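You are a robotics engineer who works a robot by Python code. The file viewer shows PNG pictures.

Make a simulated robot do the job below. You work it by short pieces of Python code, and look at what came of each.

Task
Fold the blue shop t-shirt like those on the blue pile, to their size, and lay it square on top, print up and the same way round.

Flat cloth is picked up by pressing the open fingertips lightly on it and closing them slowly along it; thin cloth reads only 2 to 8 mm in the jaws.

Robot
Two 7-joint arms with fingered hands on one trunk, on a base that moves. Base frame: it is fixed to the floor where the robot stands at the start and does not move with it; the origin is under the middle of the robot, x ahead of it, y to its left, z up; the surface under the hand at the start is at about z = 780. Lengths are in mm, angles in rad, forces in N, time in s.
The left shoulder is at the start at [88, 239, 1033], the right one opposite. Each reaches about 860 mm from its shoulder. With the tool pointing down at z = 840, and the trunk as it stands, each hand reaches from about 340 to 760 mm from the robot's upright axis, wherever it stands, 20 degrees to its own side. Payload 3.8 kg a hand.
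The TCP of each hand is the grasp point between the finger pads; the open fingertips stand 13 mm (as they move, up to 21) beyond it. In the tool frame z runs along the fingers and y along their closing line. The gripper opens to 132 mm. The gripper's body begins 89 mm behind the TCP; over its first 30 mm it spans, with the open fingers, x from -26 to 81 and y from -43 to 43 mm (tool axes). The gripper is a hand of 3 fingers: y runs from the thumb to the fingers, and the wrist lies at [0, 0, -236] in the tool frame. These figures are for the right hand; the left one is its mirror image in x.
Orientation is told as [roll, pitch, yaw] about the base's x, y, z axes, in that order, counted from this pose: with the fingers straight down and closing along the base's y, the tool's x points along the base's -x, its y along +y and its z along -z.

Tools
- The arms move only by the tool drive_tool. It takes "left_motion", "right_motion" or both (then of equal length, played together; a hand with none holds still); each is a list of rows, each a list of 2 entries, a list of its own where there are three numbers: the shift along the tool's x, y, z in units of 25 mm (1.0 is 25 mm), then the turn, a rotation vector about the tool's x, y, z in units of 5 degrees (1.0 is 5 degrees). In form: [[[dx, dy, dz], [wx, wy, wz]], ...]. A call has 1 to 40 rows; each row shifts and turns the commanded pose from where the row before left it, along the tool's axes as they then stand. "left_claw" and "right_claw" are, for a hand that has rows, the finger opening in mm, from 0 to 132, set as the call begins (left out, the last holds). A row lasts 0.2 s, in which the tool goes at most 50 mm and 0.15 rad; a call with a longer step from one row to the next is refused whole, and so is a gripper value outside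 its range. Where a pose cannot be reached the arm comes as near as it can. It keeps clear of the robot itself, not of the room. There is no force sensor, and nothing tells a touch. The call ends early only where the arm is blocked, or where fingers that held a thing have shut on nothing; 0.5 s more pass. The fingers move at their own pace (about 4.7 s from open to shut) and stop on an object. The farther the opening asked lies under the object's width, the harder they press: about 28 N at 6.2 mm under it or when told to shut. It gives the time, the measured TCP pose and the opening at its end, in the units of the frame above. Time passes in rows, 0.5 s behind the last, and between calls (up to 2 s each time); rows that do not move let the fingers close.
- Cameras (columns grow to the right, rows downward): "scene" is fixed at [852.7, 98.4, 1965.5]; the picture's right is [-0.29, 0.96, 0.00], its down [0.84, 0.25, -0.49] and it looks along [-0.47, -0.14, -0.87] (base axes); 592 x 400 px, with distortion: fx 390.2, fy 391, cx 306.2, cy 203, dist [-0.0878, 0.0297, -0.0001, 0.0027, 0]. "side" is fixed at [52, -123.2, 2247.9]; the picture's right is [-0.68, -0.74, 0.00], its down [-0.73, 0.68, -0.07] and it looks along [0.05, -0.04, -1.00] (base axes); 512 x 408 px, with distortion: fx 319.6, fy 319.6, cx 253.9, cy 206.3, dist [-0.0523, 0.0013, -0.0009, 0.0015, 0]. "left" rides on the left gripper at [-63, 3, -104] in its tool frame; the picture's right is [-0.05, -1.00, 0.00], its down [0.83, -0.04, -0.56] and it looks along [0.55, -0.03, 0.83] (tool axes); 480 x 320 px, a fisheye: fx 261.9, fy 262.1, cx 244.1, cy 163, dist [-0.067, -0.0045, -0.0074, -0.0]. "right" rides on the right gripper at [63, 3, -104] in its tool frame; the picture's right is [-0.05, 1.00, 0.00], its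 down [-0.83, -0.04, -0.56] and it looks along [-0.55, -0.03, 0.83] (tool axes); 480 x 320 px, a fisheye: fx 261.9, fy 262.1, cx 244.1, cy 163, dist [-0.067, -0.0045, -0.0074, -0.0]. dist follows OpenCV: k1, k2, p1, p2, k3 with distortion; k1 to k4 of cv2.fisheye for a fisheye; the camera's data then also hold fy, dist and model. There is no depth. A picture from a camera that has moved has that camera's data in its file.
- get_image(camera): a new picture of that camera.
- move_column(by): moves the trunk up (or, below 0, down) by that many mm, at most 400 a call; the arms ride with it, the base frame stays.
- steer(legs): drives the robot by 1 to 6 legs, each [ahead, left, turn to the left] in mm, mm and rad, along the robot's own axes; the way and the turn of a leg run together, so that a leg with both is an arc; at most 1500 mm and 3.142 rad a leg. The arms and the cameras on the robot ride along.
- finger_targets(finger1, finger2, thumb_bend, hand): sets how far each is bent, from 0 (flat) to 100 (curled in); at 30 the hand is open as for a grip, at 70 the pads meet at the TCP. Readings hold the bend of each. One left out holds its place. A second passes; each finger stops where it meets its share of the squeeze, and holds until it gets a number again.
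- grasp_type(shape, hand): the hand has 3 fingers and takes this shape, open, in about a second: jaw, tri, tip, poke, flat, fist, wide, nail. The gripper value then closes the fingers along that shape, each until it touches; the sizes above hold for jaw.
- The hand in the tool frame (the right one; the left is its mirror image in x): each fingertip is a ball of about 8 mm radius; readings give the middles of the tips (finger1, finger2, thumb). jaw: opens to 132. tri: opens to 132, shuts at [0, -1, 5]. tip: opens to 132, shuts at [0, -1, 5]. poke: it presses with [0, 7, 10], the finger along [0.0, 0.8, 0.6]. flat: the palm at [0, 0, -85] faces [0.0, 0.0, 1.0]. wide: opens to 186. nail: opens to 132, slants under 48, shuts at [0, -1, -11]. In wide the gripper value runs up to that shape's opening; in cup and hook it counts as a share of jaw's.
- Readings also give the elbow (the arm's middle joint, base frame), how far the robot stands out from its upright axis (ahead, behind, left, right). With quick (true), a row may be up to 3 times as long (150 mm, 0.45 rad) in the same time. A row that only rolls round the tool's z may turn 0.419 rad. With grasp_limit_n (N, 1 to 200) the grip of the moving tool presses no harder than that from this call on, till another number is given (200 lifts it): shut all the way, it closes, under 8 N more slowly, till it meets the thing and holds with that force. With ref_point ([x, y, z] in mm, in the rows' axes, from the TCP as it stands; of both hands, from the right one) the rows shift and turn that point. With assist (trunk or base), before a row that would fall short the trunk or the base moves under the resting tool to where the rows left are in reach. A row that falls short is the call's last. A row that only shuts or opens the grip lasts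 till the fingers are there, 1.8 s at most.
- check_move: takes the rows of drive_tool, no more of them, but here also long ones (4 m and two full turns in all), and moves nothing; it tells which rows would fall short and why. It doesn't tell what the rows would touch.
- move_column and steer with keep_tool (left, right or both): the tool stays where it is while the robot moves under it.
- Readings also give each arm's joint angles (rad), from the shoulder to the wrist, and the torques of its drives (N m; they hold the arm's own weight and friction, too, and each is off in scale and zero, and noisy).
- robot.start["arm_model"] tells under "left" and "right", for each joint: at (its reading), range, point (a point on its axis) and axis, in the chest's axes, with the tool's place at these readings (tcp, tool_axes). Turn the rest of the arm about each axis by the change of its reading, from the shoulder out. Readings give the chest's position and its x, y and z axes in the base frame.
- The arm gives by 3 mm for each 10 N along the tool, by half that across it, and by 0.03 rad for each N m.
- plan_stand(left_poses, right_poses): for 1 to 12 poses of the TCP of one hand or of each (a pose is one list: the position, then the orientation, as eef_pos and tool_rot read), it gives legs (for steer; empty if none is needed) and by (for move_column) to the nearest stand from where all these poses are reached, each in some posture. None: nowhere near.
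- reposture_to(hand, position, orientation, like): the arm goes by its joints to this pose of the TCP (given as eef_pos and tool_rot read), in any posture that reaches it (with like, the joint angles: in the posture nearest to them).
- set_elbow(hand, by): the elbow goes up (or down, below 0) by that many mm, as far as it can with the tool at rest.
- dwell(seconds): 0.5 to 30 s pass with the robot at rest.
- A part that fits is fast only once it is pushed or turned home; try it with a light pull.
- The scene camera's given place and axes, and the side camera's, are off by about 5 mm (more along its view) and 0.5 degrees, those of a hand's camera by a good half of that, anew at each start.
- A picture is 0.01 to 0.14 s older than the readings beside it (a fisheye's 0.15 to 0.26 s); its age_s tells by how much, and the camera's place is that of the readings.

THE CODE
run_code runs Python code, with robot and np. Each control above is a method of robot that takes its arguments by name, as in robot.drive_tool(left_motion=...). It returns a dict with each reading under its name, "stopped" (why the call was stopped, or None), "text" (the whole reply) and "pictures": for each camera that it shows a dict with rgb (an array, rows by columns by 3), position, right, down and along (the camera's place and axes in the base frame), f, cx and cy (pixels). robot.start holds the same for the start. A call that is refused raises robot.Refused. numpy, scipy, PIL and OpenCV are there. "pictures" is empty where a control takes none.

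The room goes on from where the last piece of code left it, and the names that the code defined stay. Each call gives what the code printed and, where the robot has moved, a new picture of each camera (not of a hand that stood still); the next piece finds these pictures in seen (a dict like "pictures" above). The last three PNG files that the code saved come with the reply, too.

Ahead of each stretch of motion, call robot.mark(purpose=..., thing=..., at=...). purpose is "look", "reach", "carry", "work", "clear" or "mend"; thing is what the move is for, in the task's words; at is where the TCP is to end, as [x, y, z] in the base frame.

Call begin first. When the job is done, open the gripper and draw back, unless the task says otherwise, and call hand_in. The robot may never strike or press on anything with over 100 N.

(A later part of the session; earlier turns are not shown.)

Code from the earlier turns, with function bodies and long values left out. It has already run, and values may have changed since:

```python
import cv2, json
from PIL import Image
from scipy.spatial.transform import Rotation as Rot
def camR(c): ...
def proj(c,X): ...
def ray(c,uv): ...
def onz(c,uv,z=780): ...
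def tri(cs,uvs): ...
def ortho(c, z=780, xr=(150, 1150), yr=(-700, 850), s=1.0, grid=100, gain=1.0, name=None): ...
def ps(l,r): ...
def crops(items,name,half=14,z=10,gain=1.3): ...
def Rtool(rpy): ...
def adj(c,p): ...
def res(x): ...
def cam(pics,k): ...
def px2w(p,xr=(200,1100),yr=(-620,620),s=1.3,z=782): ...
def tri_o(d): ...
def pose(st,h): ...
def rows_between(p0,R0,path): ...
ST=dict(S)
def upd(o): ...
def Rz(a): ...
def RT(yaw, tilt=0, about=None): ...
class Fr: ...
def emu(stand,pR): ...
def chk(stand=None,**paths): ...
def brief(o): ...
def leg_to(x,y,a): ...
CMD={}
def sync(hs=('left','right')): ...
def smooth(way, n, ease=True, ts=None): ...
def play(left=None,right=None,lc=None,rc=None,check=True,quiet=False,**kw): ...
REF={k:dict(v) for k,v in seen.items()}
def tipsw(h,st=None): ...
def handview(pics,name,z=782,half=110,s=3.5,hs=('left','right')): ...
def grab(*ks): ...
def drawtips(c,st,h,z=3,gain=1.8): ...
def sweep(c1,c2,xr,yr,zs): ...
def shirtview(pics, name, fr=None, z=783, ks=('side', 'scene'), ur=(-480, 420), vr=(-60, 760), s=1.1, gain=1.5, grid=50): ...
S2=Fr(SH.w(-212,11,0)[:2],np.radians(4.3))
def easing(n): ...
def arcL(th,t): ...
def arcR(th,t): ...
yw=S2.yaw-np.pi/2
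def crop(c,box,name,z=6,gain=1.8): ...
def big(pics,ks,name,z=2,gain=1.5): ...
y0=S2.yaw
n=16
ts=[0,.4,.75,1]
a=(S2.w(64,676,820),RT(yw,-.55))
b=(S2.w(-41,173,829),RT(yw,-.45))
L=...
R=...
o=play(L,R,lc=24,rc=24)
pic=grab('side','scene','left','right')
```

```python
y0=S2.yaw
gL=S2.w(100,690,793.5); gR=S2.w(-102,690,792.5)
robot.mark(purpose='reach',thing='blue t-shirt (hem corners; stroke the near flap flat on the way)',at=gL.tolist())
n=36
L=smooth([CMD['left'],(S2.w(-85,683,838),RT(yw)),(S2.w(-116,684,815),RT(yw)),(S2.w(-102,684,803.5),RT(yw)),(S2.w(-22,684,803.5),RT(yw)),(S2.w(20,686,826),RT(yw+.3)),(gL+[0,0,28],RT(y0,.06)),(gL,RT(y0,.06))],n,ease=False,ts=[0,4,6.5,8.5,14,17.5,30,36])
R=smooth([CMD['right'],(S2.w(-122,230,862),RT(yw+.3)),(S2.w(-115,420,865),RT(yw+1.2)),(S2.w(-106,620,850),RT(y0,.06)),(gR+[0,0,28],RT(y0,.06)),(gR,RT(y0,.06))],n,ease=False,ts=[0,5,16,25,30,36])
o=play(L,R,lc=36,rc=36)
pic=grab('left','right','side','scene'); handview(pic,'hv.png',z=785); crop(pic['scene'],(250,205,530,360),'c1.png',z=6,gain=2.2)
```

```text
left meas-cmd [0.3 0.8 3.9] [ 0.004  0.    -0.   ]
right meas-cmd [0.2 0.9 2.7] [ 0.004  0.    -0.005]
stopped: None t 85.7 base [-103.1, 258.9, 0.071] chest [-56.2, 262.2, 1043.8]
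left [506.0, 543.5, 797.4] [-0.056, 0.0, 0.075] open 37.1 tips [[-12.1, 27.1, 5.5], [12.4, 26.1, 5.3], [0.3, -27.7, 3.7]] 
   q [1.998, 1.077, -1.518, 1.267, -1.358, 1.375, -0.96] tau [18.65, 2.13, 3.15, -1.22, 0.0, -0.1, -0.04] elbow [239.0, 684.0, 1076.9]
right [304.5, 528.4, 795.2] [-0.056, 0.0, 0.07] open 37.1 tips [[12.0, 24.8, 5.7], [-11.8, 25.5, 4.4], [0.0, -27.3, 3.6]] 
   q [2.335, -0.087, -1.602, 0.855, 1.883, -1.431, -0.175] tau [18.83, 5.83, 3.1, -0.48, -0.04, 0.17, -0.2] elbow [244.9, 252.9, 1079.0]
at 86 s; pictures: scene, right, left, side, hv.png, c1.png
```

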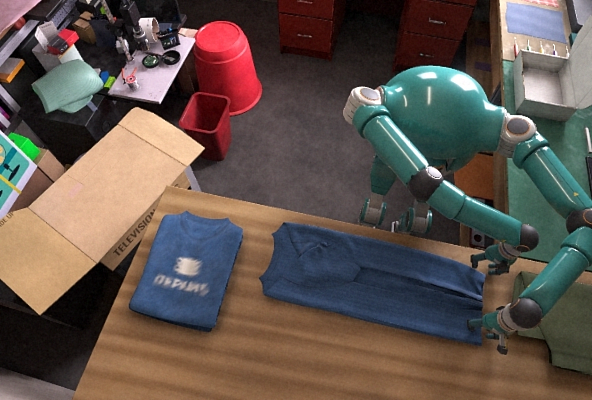

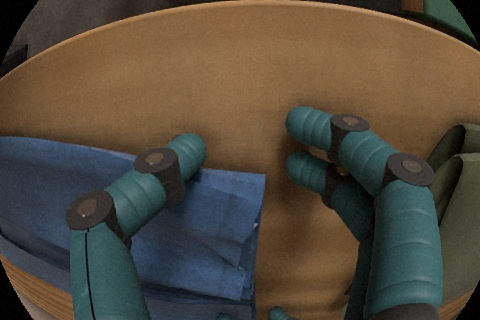

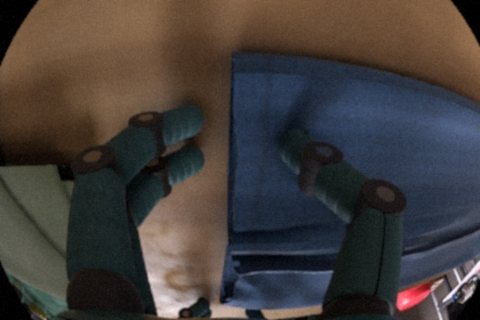

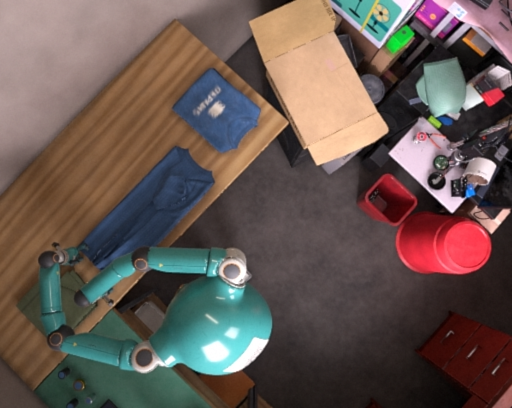

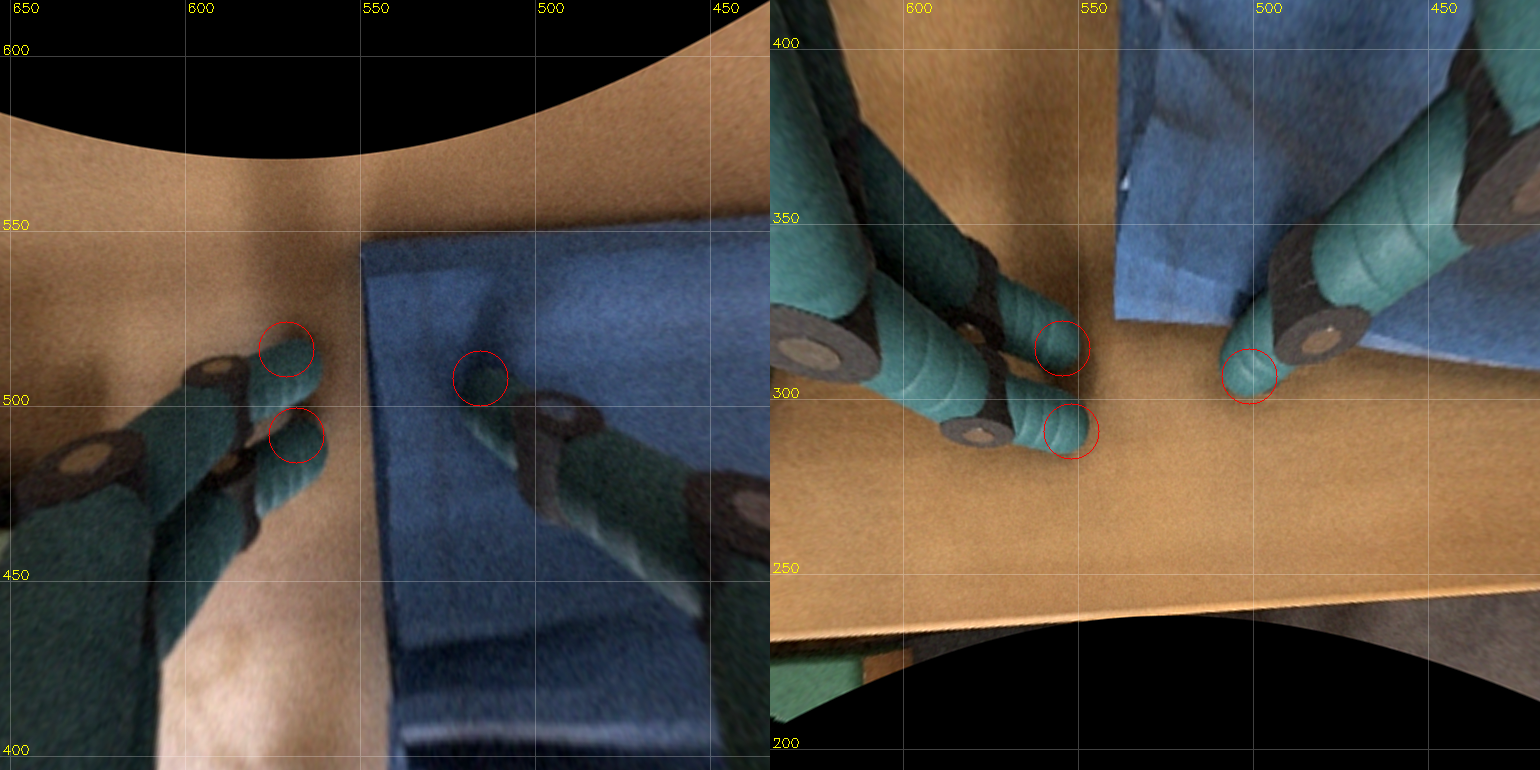

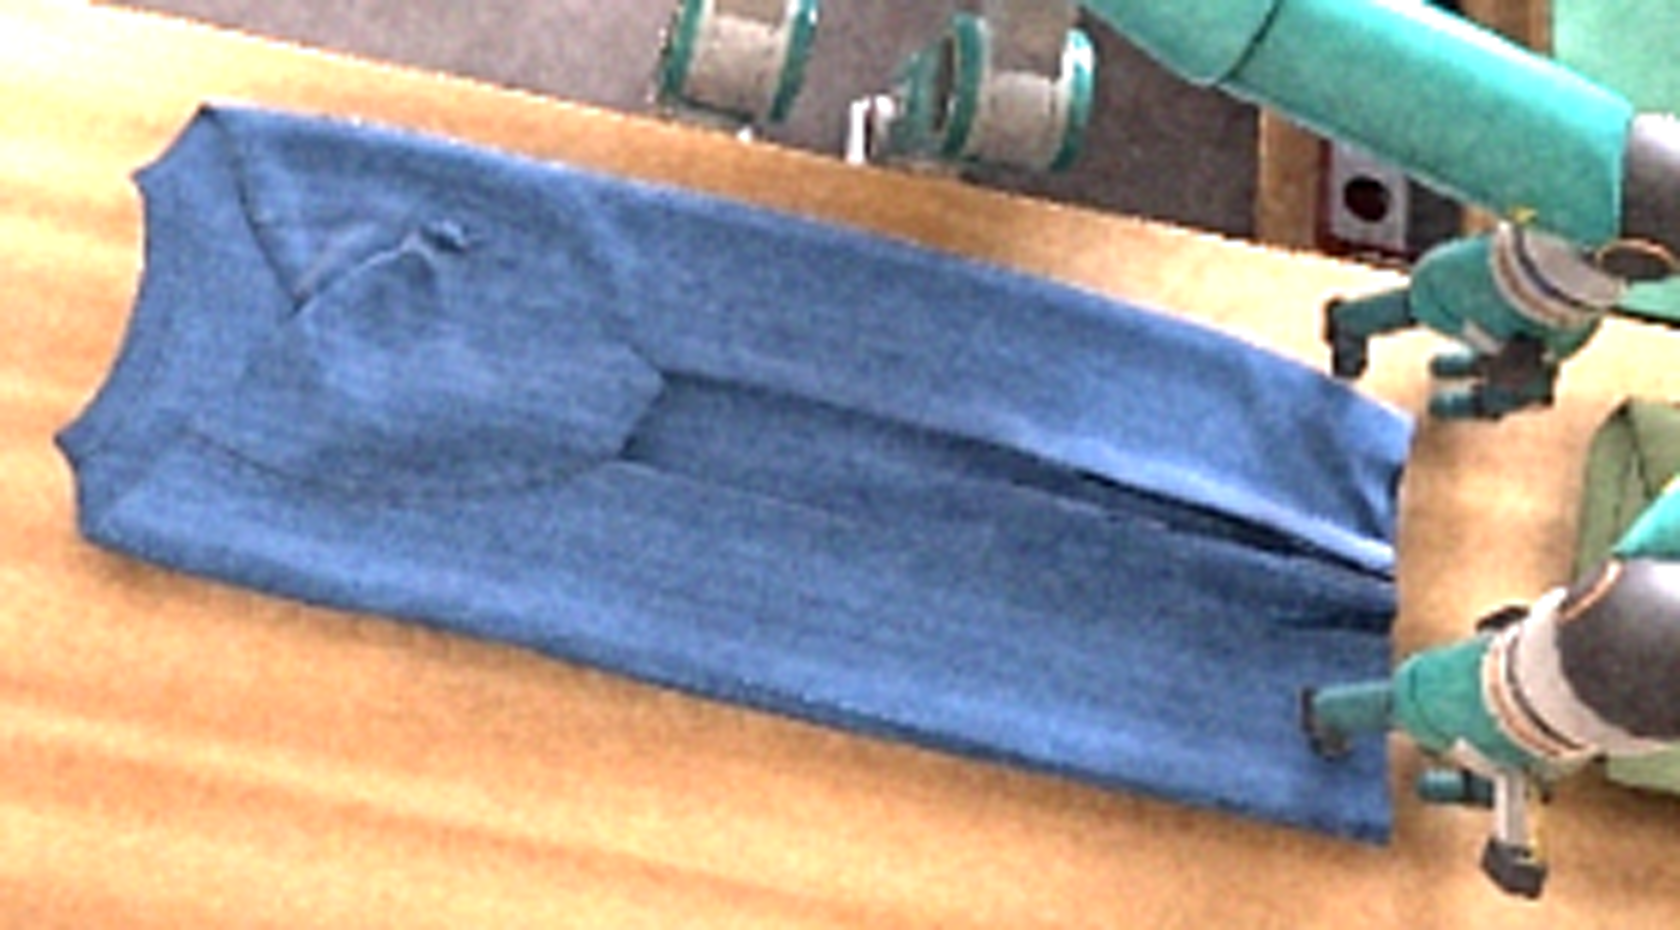

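```python
pic=grab('left','right','side','scene')
shirtview(pic,'sv.png',fr=S2,ur=(-190,190),vr=(330,770),s=2.1,z=786,gain=2.0)
crop(pic['right'],(0,120,320,320),'c1.png',z=5,gain=2.2)
crop(pic['left'],(180,150,480,320),'c2.png',z=5,gain=2.6)
```

```text
at 86 s; pictures: sv.png, c1.png, c2.png
```

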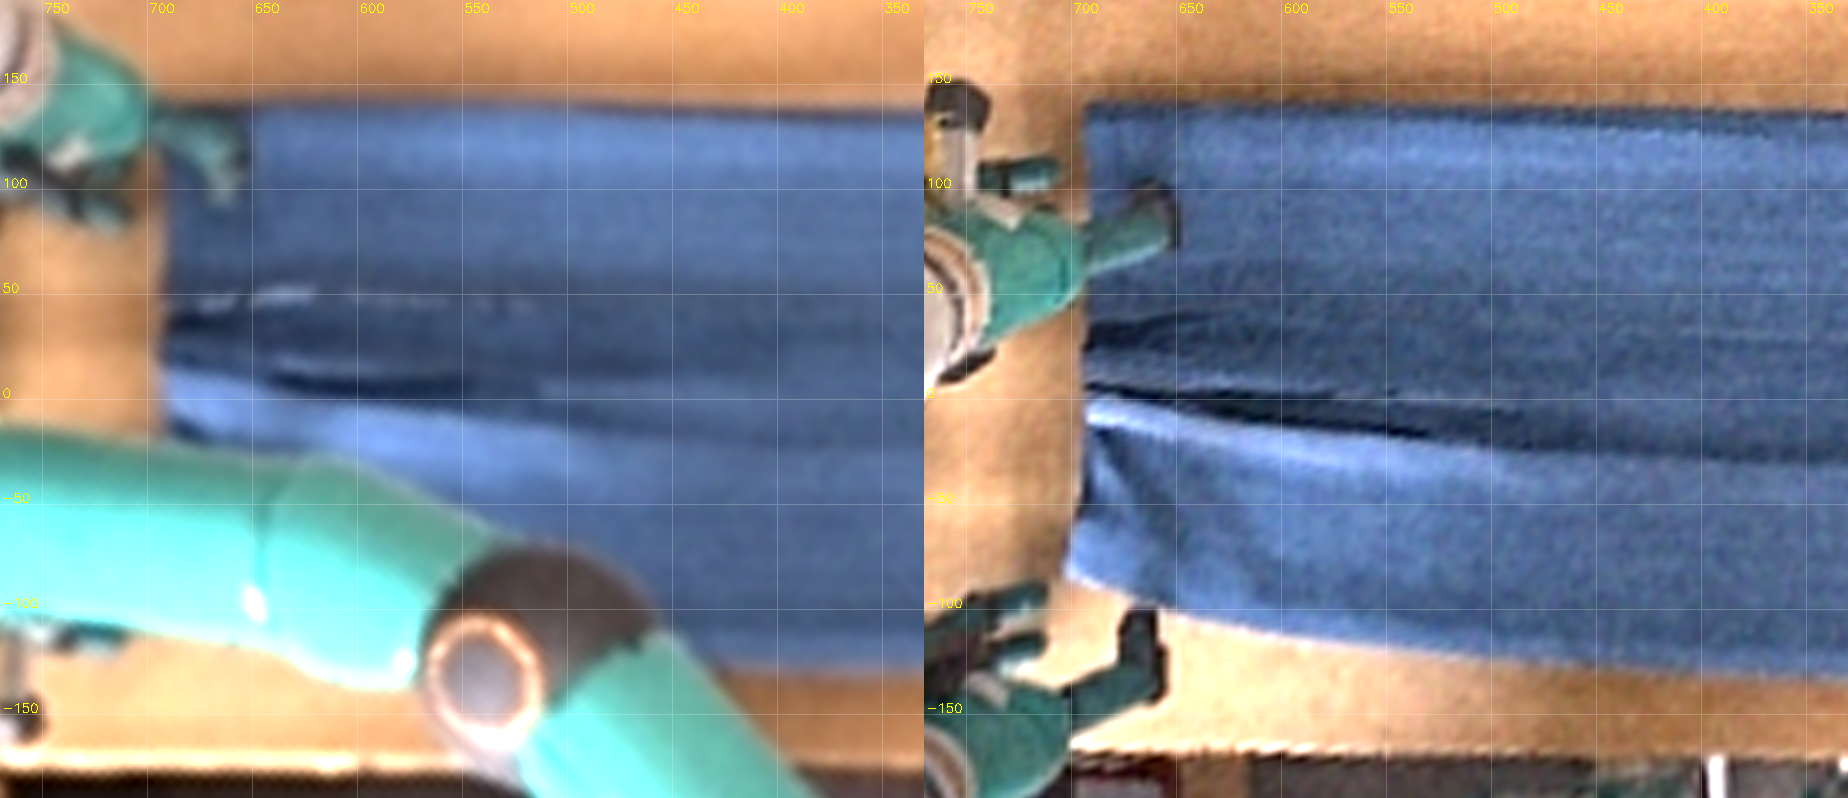

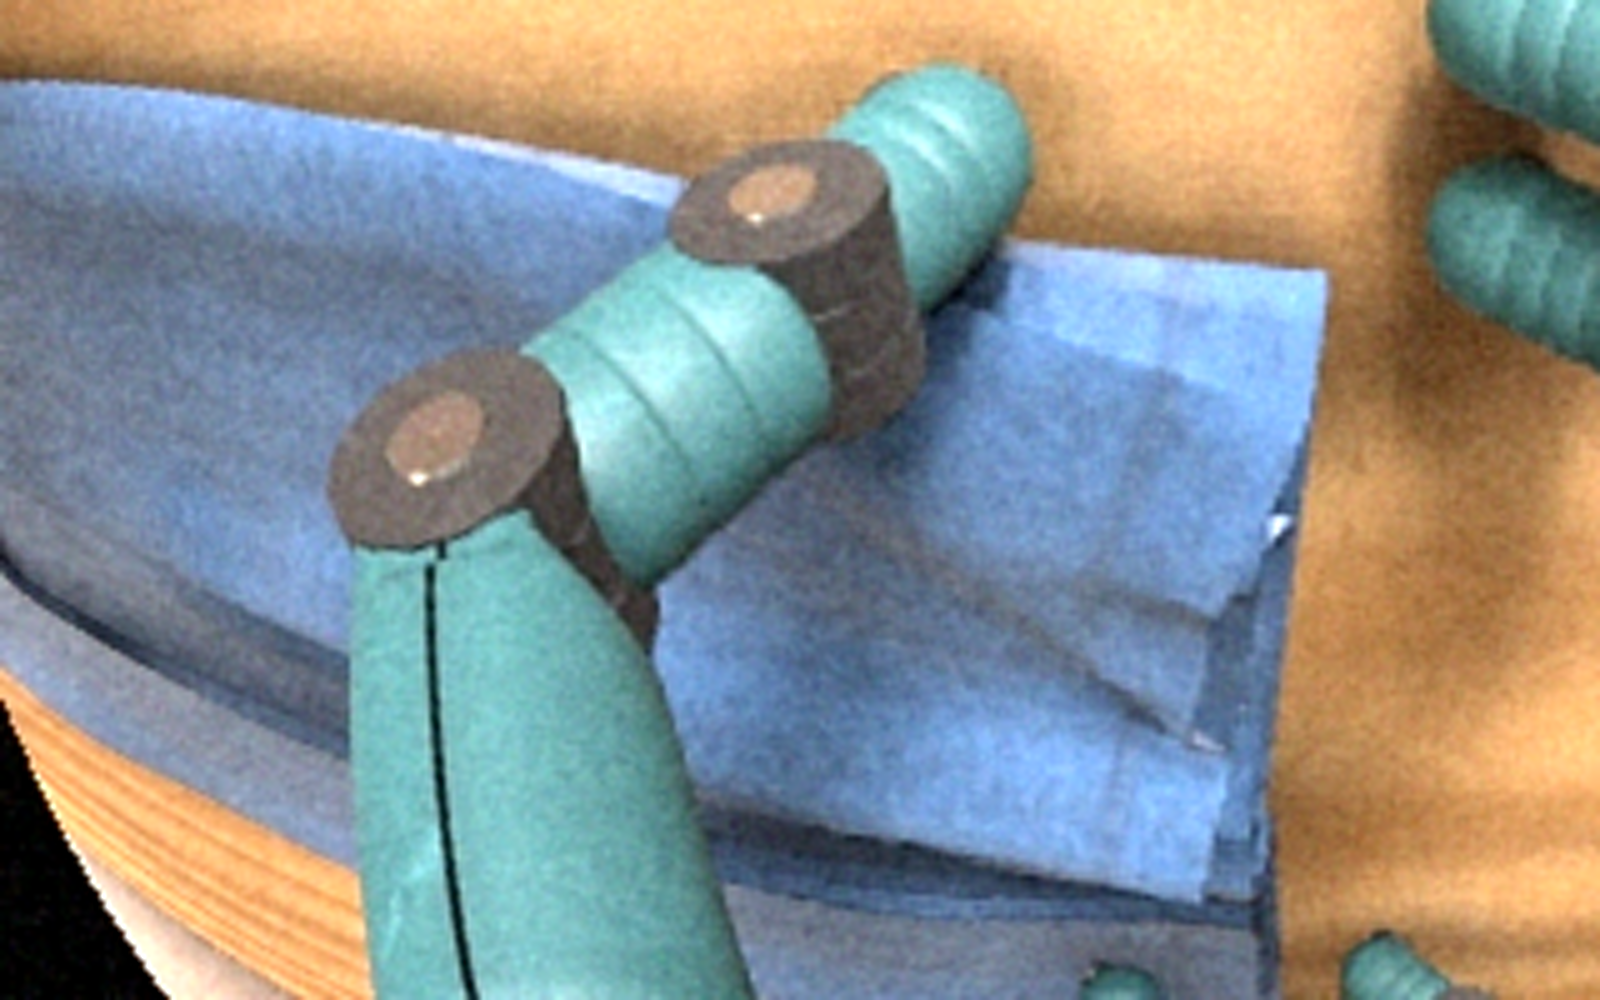

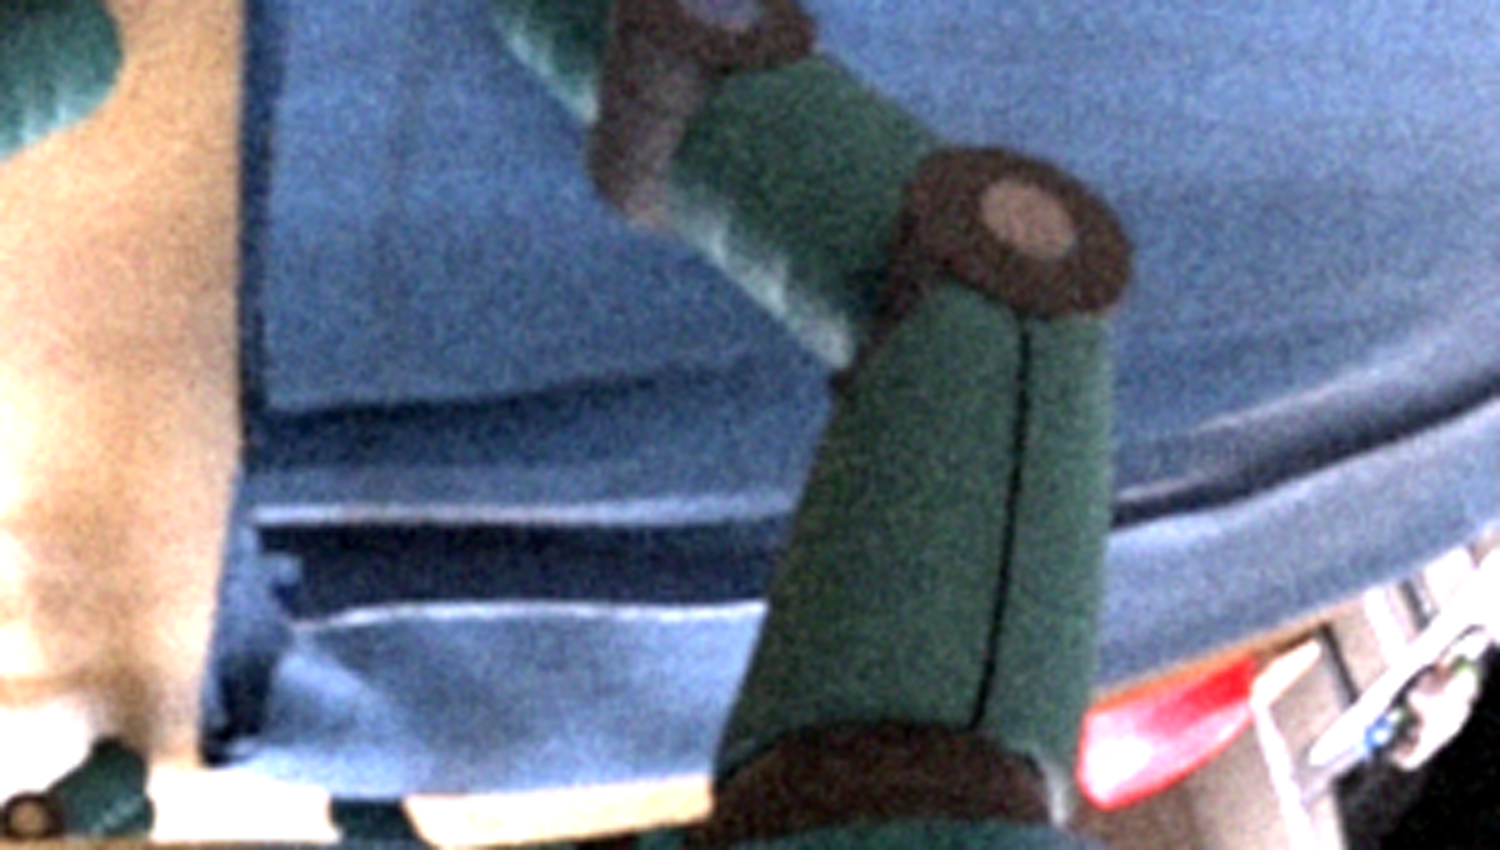

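```python
gL=S2.w(104,681,793.5); gR=S2.w(-57,683.5,792.5)
robot.mark(purpose='mend',thing='blue t-shirt (hem corner pushed inward)',at=gR.tolist())
n=11; ts=[0,.3,.7,1]
L=smooth([CMD['left'],(S2.w(100,689,810),RT(y0,.06)),(S2.w(104,682,810),RT(y0,.06)),(gL,RT(y0,.06))],n,ts=ts,ease=False)
R=smooth([CMD['right'],(S2.w(-98,690,820),RT(y0,.06)),(S2.w(-60,684,820),RT(y0-.13,.06)),(gR,RT(y0-.13,.06))],n,ts=ts,ease=False)
o=play(L,R)
pic=grab('left','right'); handview(pic,'hv.png',z=785)
```

```text
left meas-cmd [0.  1.2 3.7] [0.006 0.    0.002]
right meas-cmd [-0.3  0.6  3.2] [-0.    -0.    -0.001]
stopped: None t 88.5 base [-103.1, 258.9, 0.071] chest [-56.2, 262.2, 1043.8]
left [510.4, 535.2, 797.2] [-0.054, 0.0, 0.077] open 37.8 tips [[-12.1, 27.1, 5.5], [12.4, 26.1, 5.3], [0.3, -27.7, 3.7]] 
   q [2.0, 1.049, -1.511, 1.246, -1.365, 1.381, -0.953] tau [19.2, 1.72, 3.34, -1.29, 0.14, -0.16, -0.08] elbow [244.0, 677.0, 1074.9]
right [349.3, 525.0, 795.7] [-0.06, 0.0, -0.056] open 37.8 tips [[12.7, 26.0, 5.4], [-11.8, 25.5, 4.4], [0.0, -27.3, 3.6]] 
   q [2.293, -0.155, -1.574, 0.574, 1.854, -1.497, -0.253] tau [18.81, 5.2, 1.75, -0.93, -0.03, 0.45, -0.21] elbow [234.0, 265.8, 1061.0]
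at 89 s; pictures: scene, right, left, side, hv.png
```

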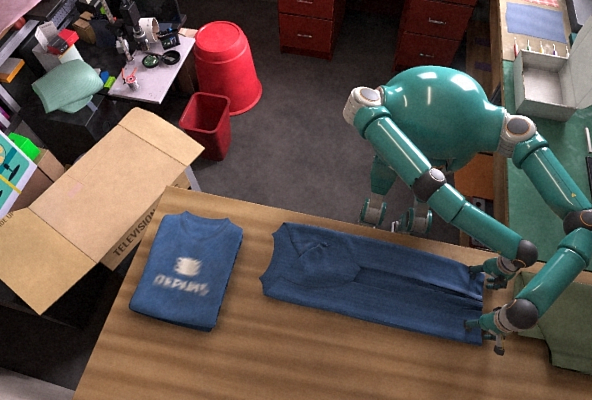

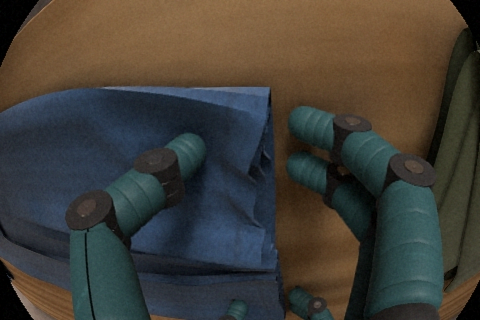

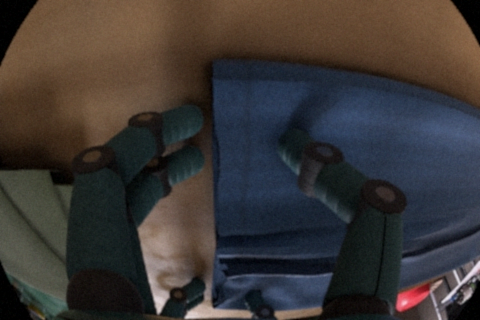

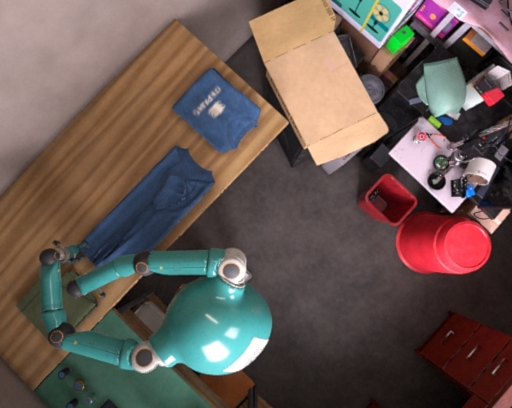

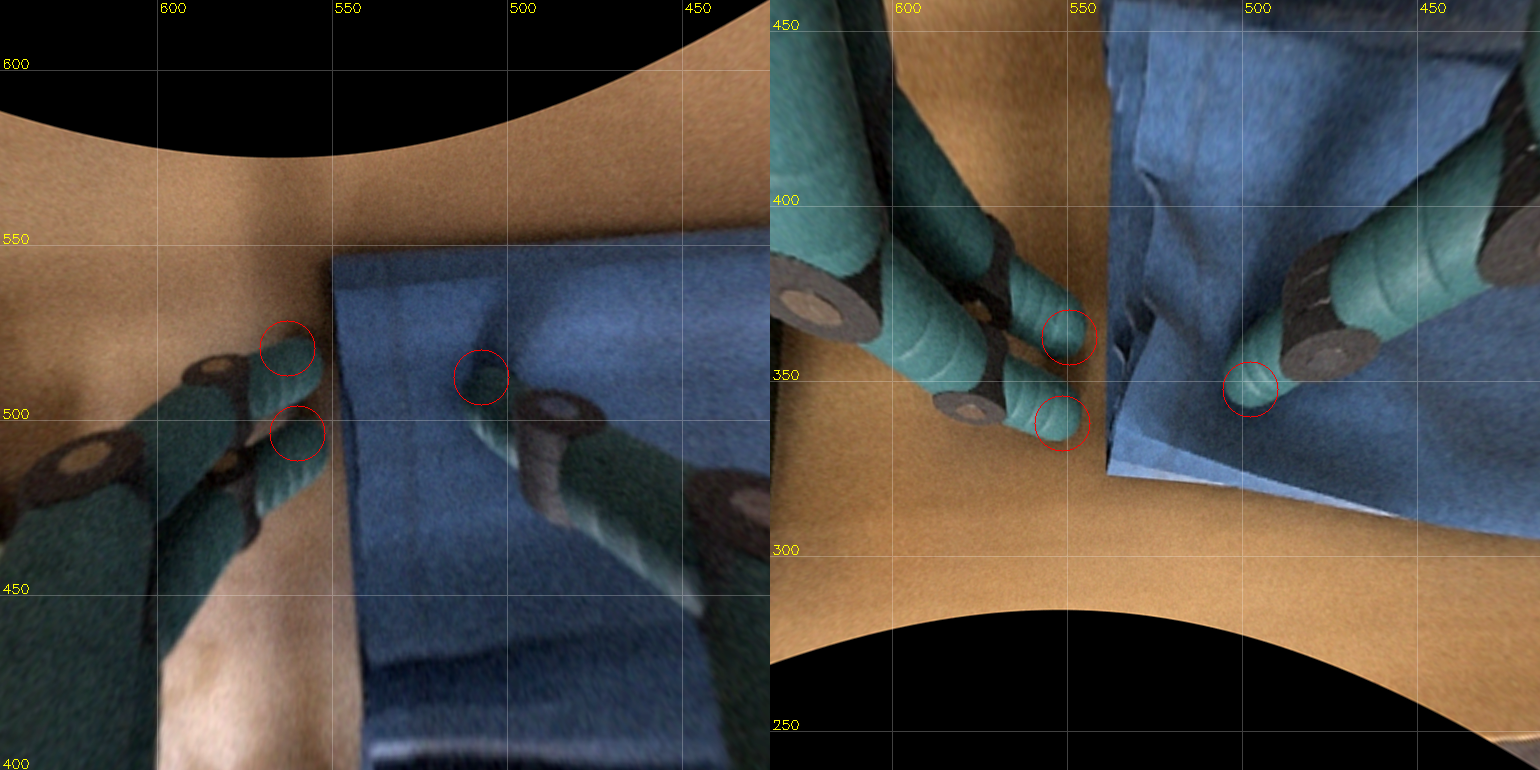

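```python
robot.mark(purpose='work',thing='blue t-shirt (pinch hem corners)',at=S2.w(104,663,794).tolist())
fr_=np.clip((np.arange(1,10)+.5)/6.7,0,1)
L=[(S2.w(104,681-18*s,794),RT(y0,.06)) for s in fr_]; R=[(S2.w(-57-2*s,683.5-18*s,792.8),RT(y0-.13,.06)) for s in fr_]
o=play(L,R,lc=0,rc=0)
pic=grab('left','right'); big(pic,['left','right'],'hb.png',gain=2)
```

```text
left meas-cmd [0.4 0.6 4.1] [-0.001 -0.003  0.002]
right meas-cmd [-0.1 -0.   3. ] [-0.001  0.     0.001]
stopped: None t 90.8 base [-103.1, 258.8, 0.071] chest [-56.3, 262.1, 1044.1]
left [512.1, 516.6, 798.1] [-0.061, -0.003, 0.077] open 0.0 tips [[-11.7, 8.2, 7.3], [12.3, 8.8, 5.7], [0.5, -11.4, 4.8]] 
   q [2.004, 1.021, -1.506, 1.25, -1.367, 1.375, -0.918] tau [17.95, 1.21, 3.55, -0.92, 0.15, -0.22, -0.07] elbow [249.0, 669.0, 1075.1]
right [348.9, 506.3, 795.8] [-0.061, 0.0, -0.054] open 0.0 tips [[12.2, 5.5, 5.2], [-11.7, 6.3, 6.1], [-0.5, -7.8, 2.2]] 
   q [2.304, -0.045, -1.613, 0.777, 1.883, -1.454, -0.175] tau [19.12, 5.07, 2.52, -0.42, 0.14, 0.83, -0.21] elbow [256.0, 241.0, 1075.0]
at 91 s; pictures: scene, right, left, side, hb.png
```

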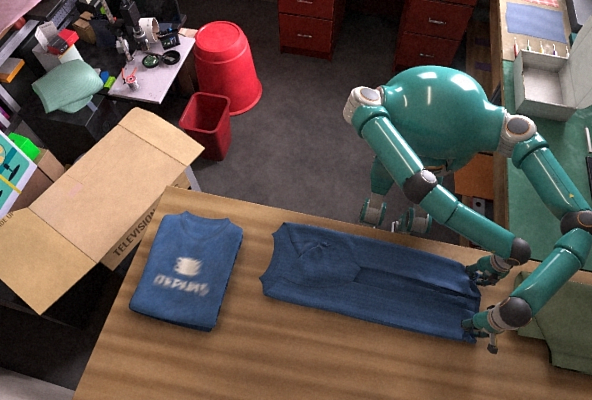

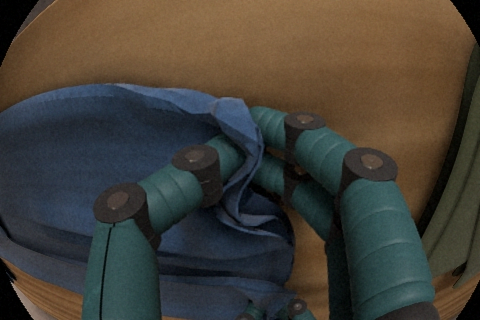

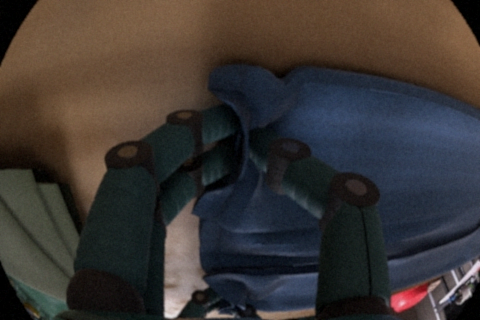

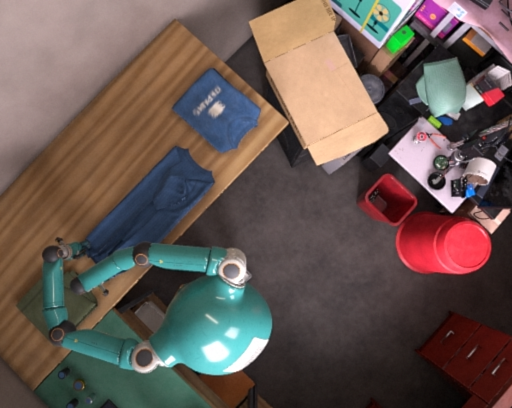

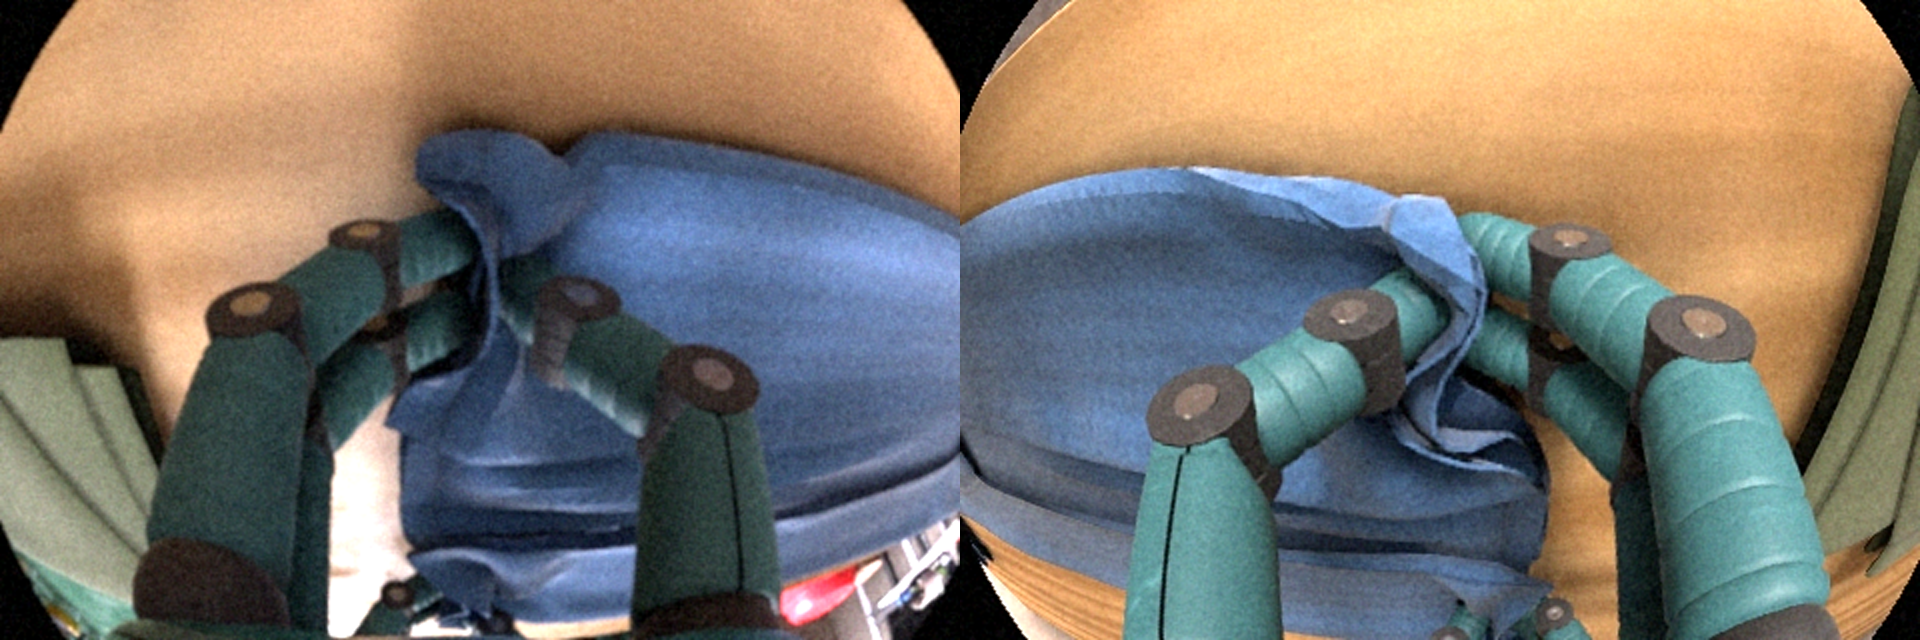

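```python
robot.mark(purpose='mend',thing='blue t-shirt (pull the hem straight)',at=S2.w(-108,664,822).tolist())
n=9
L=smooth([CMD['left'],(S2.w(103,663,812),RT(y0,.04)),(S2.w(98,662,822),RT(y0,0))],n,ts=[0,.35,1])
R=smooth([CMD['right'],(S2.w(-66,665,811),RT(y0-.1,.04)),(S2.w(-108,664,822),RT(y0,0))],n,ts=[0,.35,1])
o=play(L,R,quiet=True)
pic=grab('left','right','side','scene'); big(pic,['left','right'],'hb.png',gain=2)
shirtview(pic,'sv.png',fr=S2,ur=(-200,200),z=786,gain=1.8); crop(pic['scene'],(250,205,530,360),'c1.png',z=6,gain=2.2)
```

```text
left meas-cmd [ 0.3  0.6 -0.7] [0.003 0.004 0.002]
right meas-cmd [1.1 0.4 0. ] [-0.002 -0.    -0.006]
at 93 s; pictures: scene, right, left, side, hb.png, sv.png, c1.png
```

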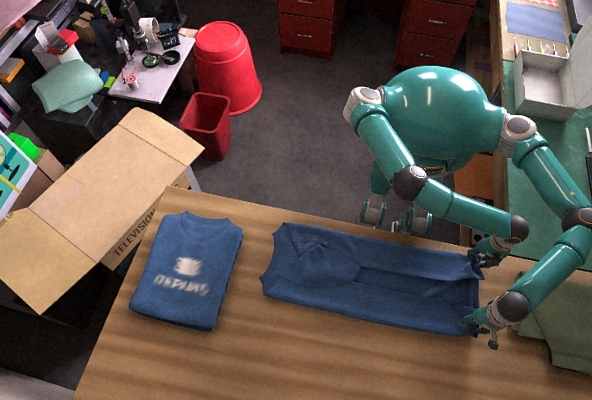

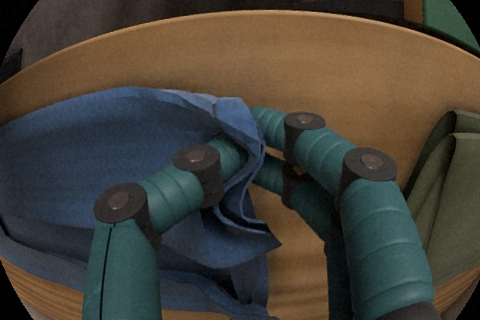

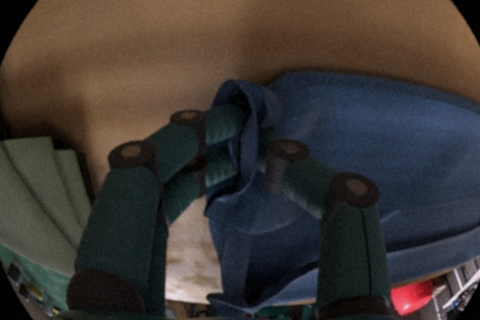

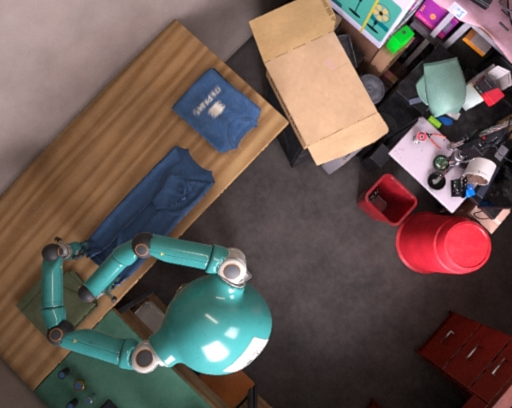

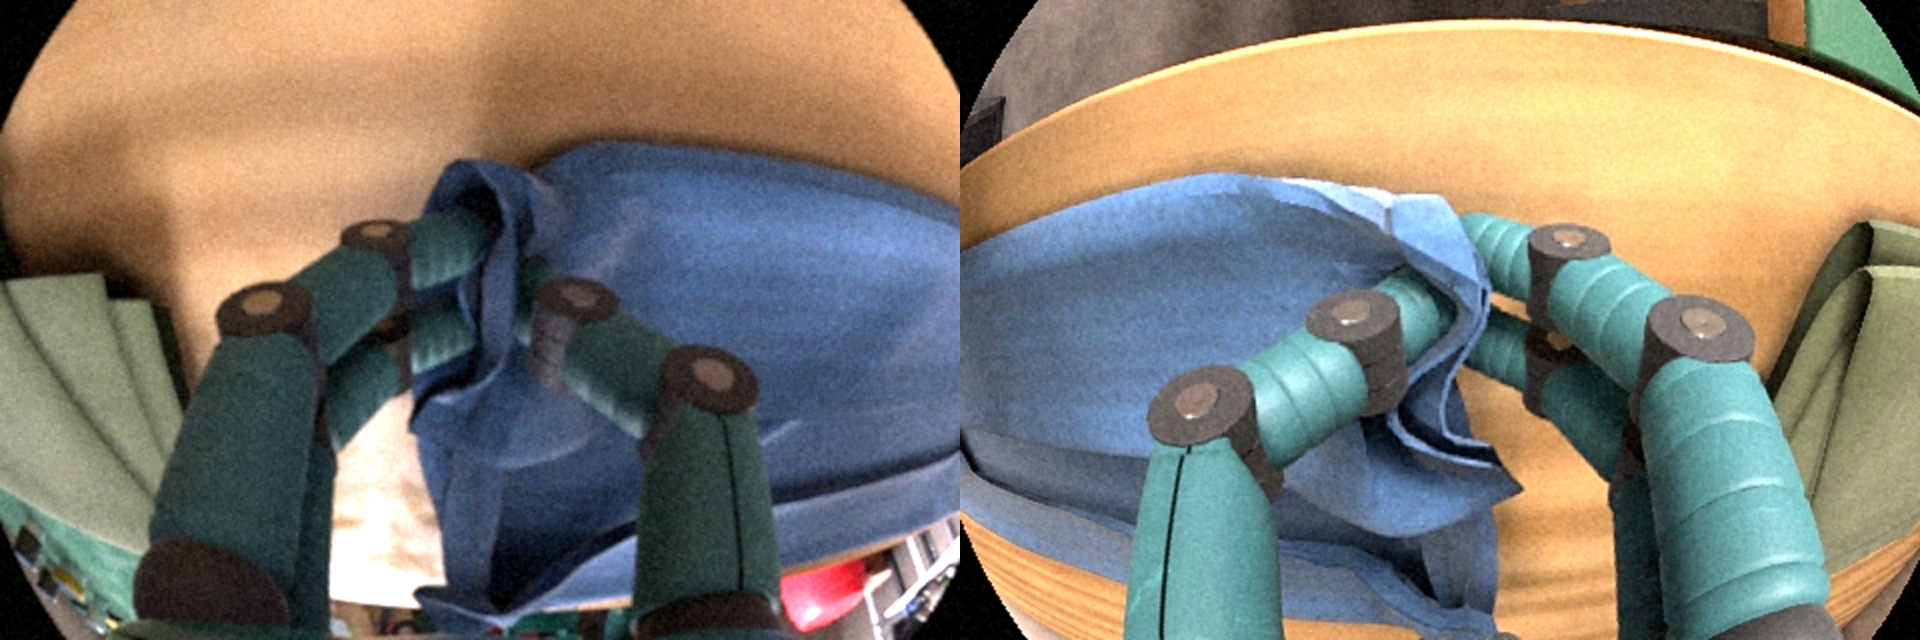

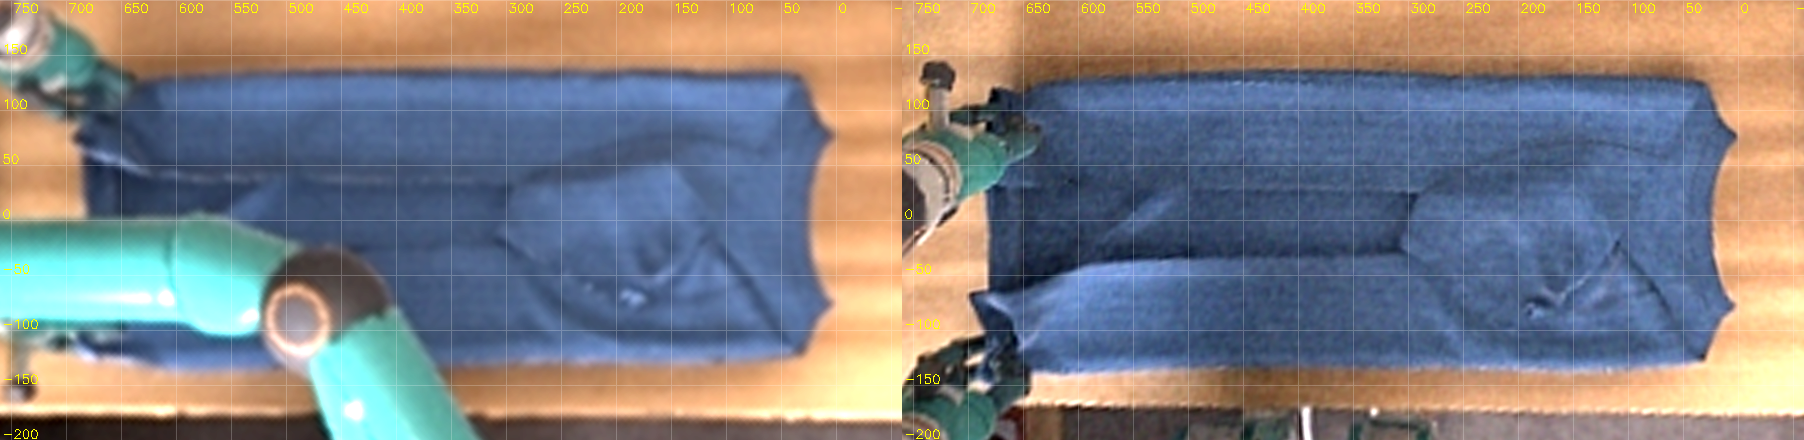

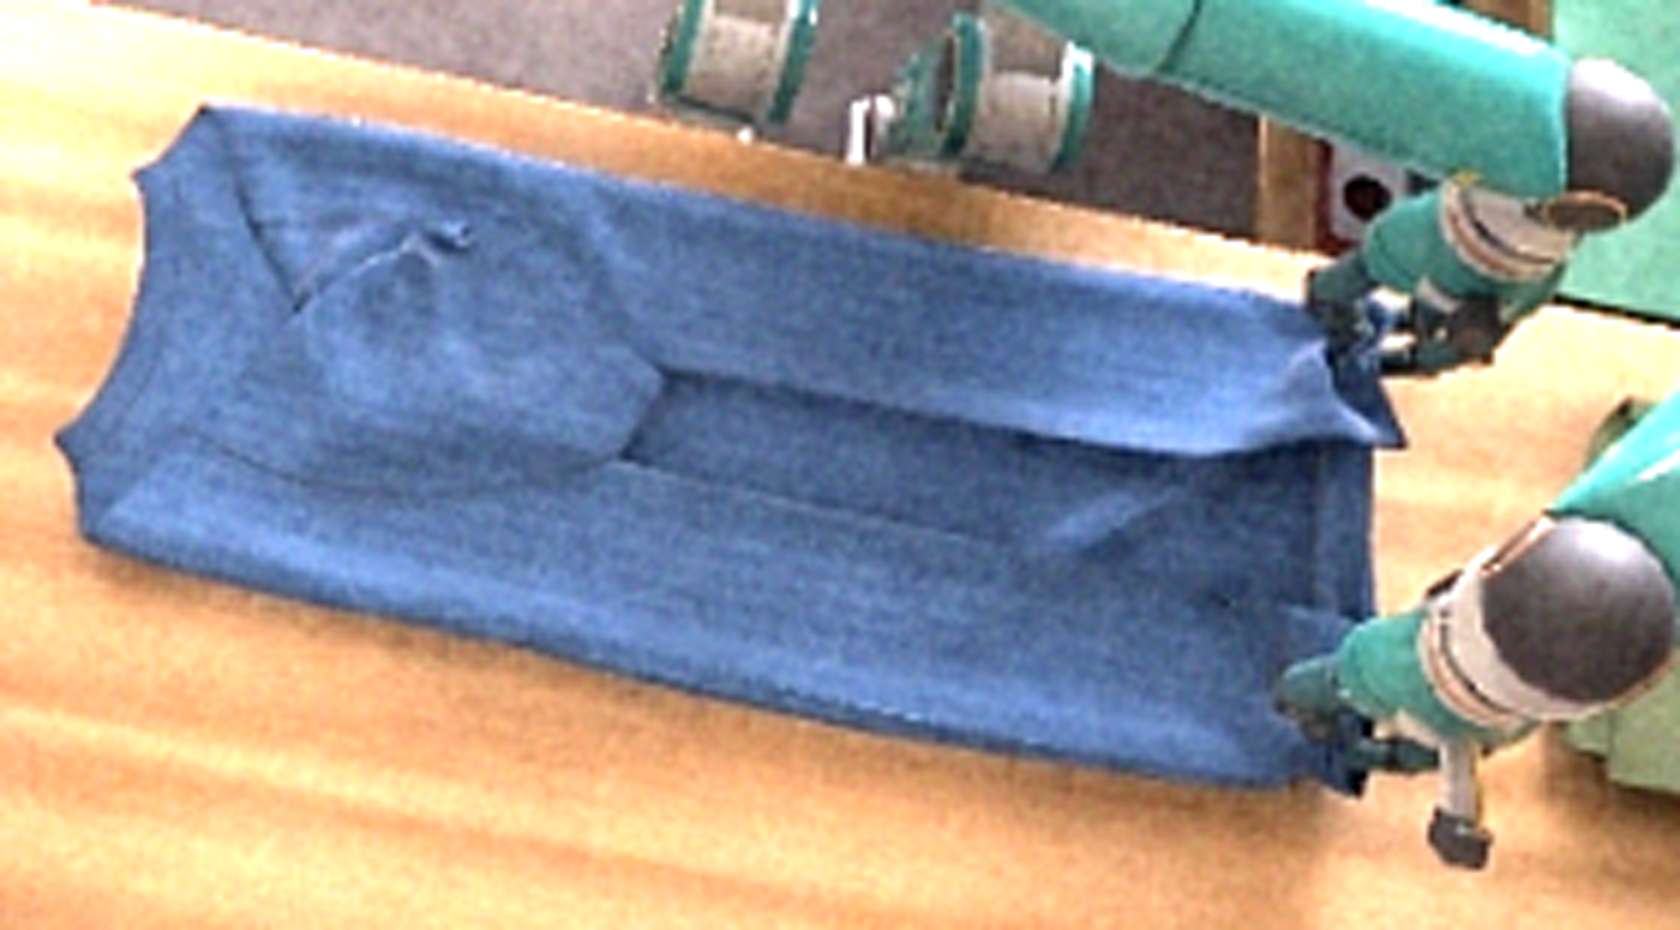

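```python
def lean(R,a,head):  # lean the wrist by a toward heading 'head'
    return Rot.from_rotvec(a*np.array([-np.sin(head),np.cos(head),0])).as_matrix()@R
uL,uR=99,-103
def HP(v,z,t,le=0): return (S2.w(uL,v,z),lean(RT(y0,t),le,y0+np.pi)),(S2.w(uR,v,z),RT(y0,t))
for le,vv,zz,t in [(0.3,410,1045,-.1),(0.25,430,1030,-.1),(0.35,410,1045,-.2),(0.2,440,1020,0)]:
    W=[HP(590,905,0),HP(490,990,t/2,le/2),HP(vv,zz,t,le)]
    print('A',le,vv,chk(None,left=[w[0] for w in W],right=[w[1] for w in W])[:150])
    for M in [(20,-40,.07),(0,-60,.07),(0,-30,-.1)]:
        W=[HP(vv,zz,t,le),HP(362,1062,-.25,le/2),HP(220,960,-.4),HP(66,825,-.5),HP(10,815,0),HP(50,795,0)]
        print('  M',M,chk(M,left=[w[0] for w in W],right=[w[1] for w in W])[:330])
print(tri([cam(REF,'scene'),cam(REF,'side')],[(199.7,152.5),(317,165)]),tri([cam(REF,'scene'),cam(REF,'side')],[(135,107),(388,130)]),tri([cam(REF,'scene'),cam(REF,'side')],[(40,314),(249,22)]),tri([cam(REF,'scene'),cam(REF,'side')],[(186,166),(306,147)]))
```

```text
A 0.3 410 every row is in reach
  M (20, -40, 0.07) right hand would fall short: row 4 (row 4: joint 4, 6 at its end (1 is at the shoulder); short by 13.0 mm and 0.0 rad; another posture of the arm reaches the last pose; with assist the robot looks for a place from which the rows are in reach)
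  M (0, -60, 0.07) every row is in reach
  M (0, -30, -0.1) every row is in reach
A 0.25 430 every row is in reach
  M (20, -40, 0.07) right hand would fall short: row 4 (row 4: joint 4, 6 at its end (1 is at the shoulder); short by 13.0 mm and 0.0 rad; another posture of the arm reaches the last pose; with assist the robot looks for a place from which the rows are in reach)
  M (0, -60, 0.07) every row is in reach
  M (0, -30, -0.1) every row is in reach
A 0.35 410 every row is in reach
  M (20, -40, 0.07) right hand would fall short: row 4 (row 4: joint 4, 6 at its end (1 is at the shoulder); short by 13.0 mm and 0.0 rad; another posture of the arm reaches the last pose; with assist the robot looks for a place from which the rows are in reach)
  M (0, -60, 0.07) every row is in reach
  M (0, -30, -0.1) every row is in reach
A 0.2 440 every row is in reach
  M (20, -40, 0.07) right hand would fall short: row 4 (row 4: joint 4, 6 at its end (1 is at the shoulder); short by 13.0 mm and 0.0 rad; another posture of the arm reaches the last pose; with assist the robot looks for a place from which the rows are in reach)
  M (0, -60, 0.07) right hand would fall short: row 1 (row 1: joint 2 at its end (1 is at the shoulder); short by 15.0 mm and 0.0 rad; another posture of the arm reaches the last pose; with assist the robot looks for a place from which the rows are in reach)
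  M (0, -30, -0.1) right hand would fall short: row 1 (row 1: joint 2 at its end (1 is at the shoulder); short by 16.0 mm and 0.017 rad; another posture of the arm reaches the last pose; with assist the robot looks for a place from which the rows are in reach)
(array([  72.53857475, -575.03706403,  668.72217689]), [7.5, 7.5]) (array([ -42.46786531, -936.87296003,  712.91516178]), [1.0, 1.0]) (array([ 847.45733875, -817.38947054,  703.59376711]), [0.7, 0.7]) (array([ 172.6150949 , -582.18129957,  709.55405952]), [4.2, 4.2])
at 93 s; pictures: scene, side
```

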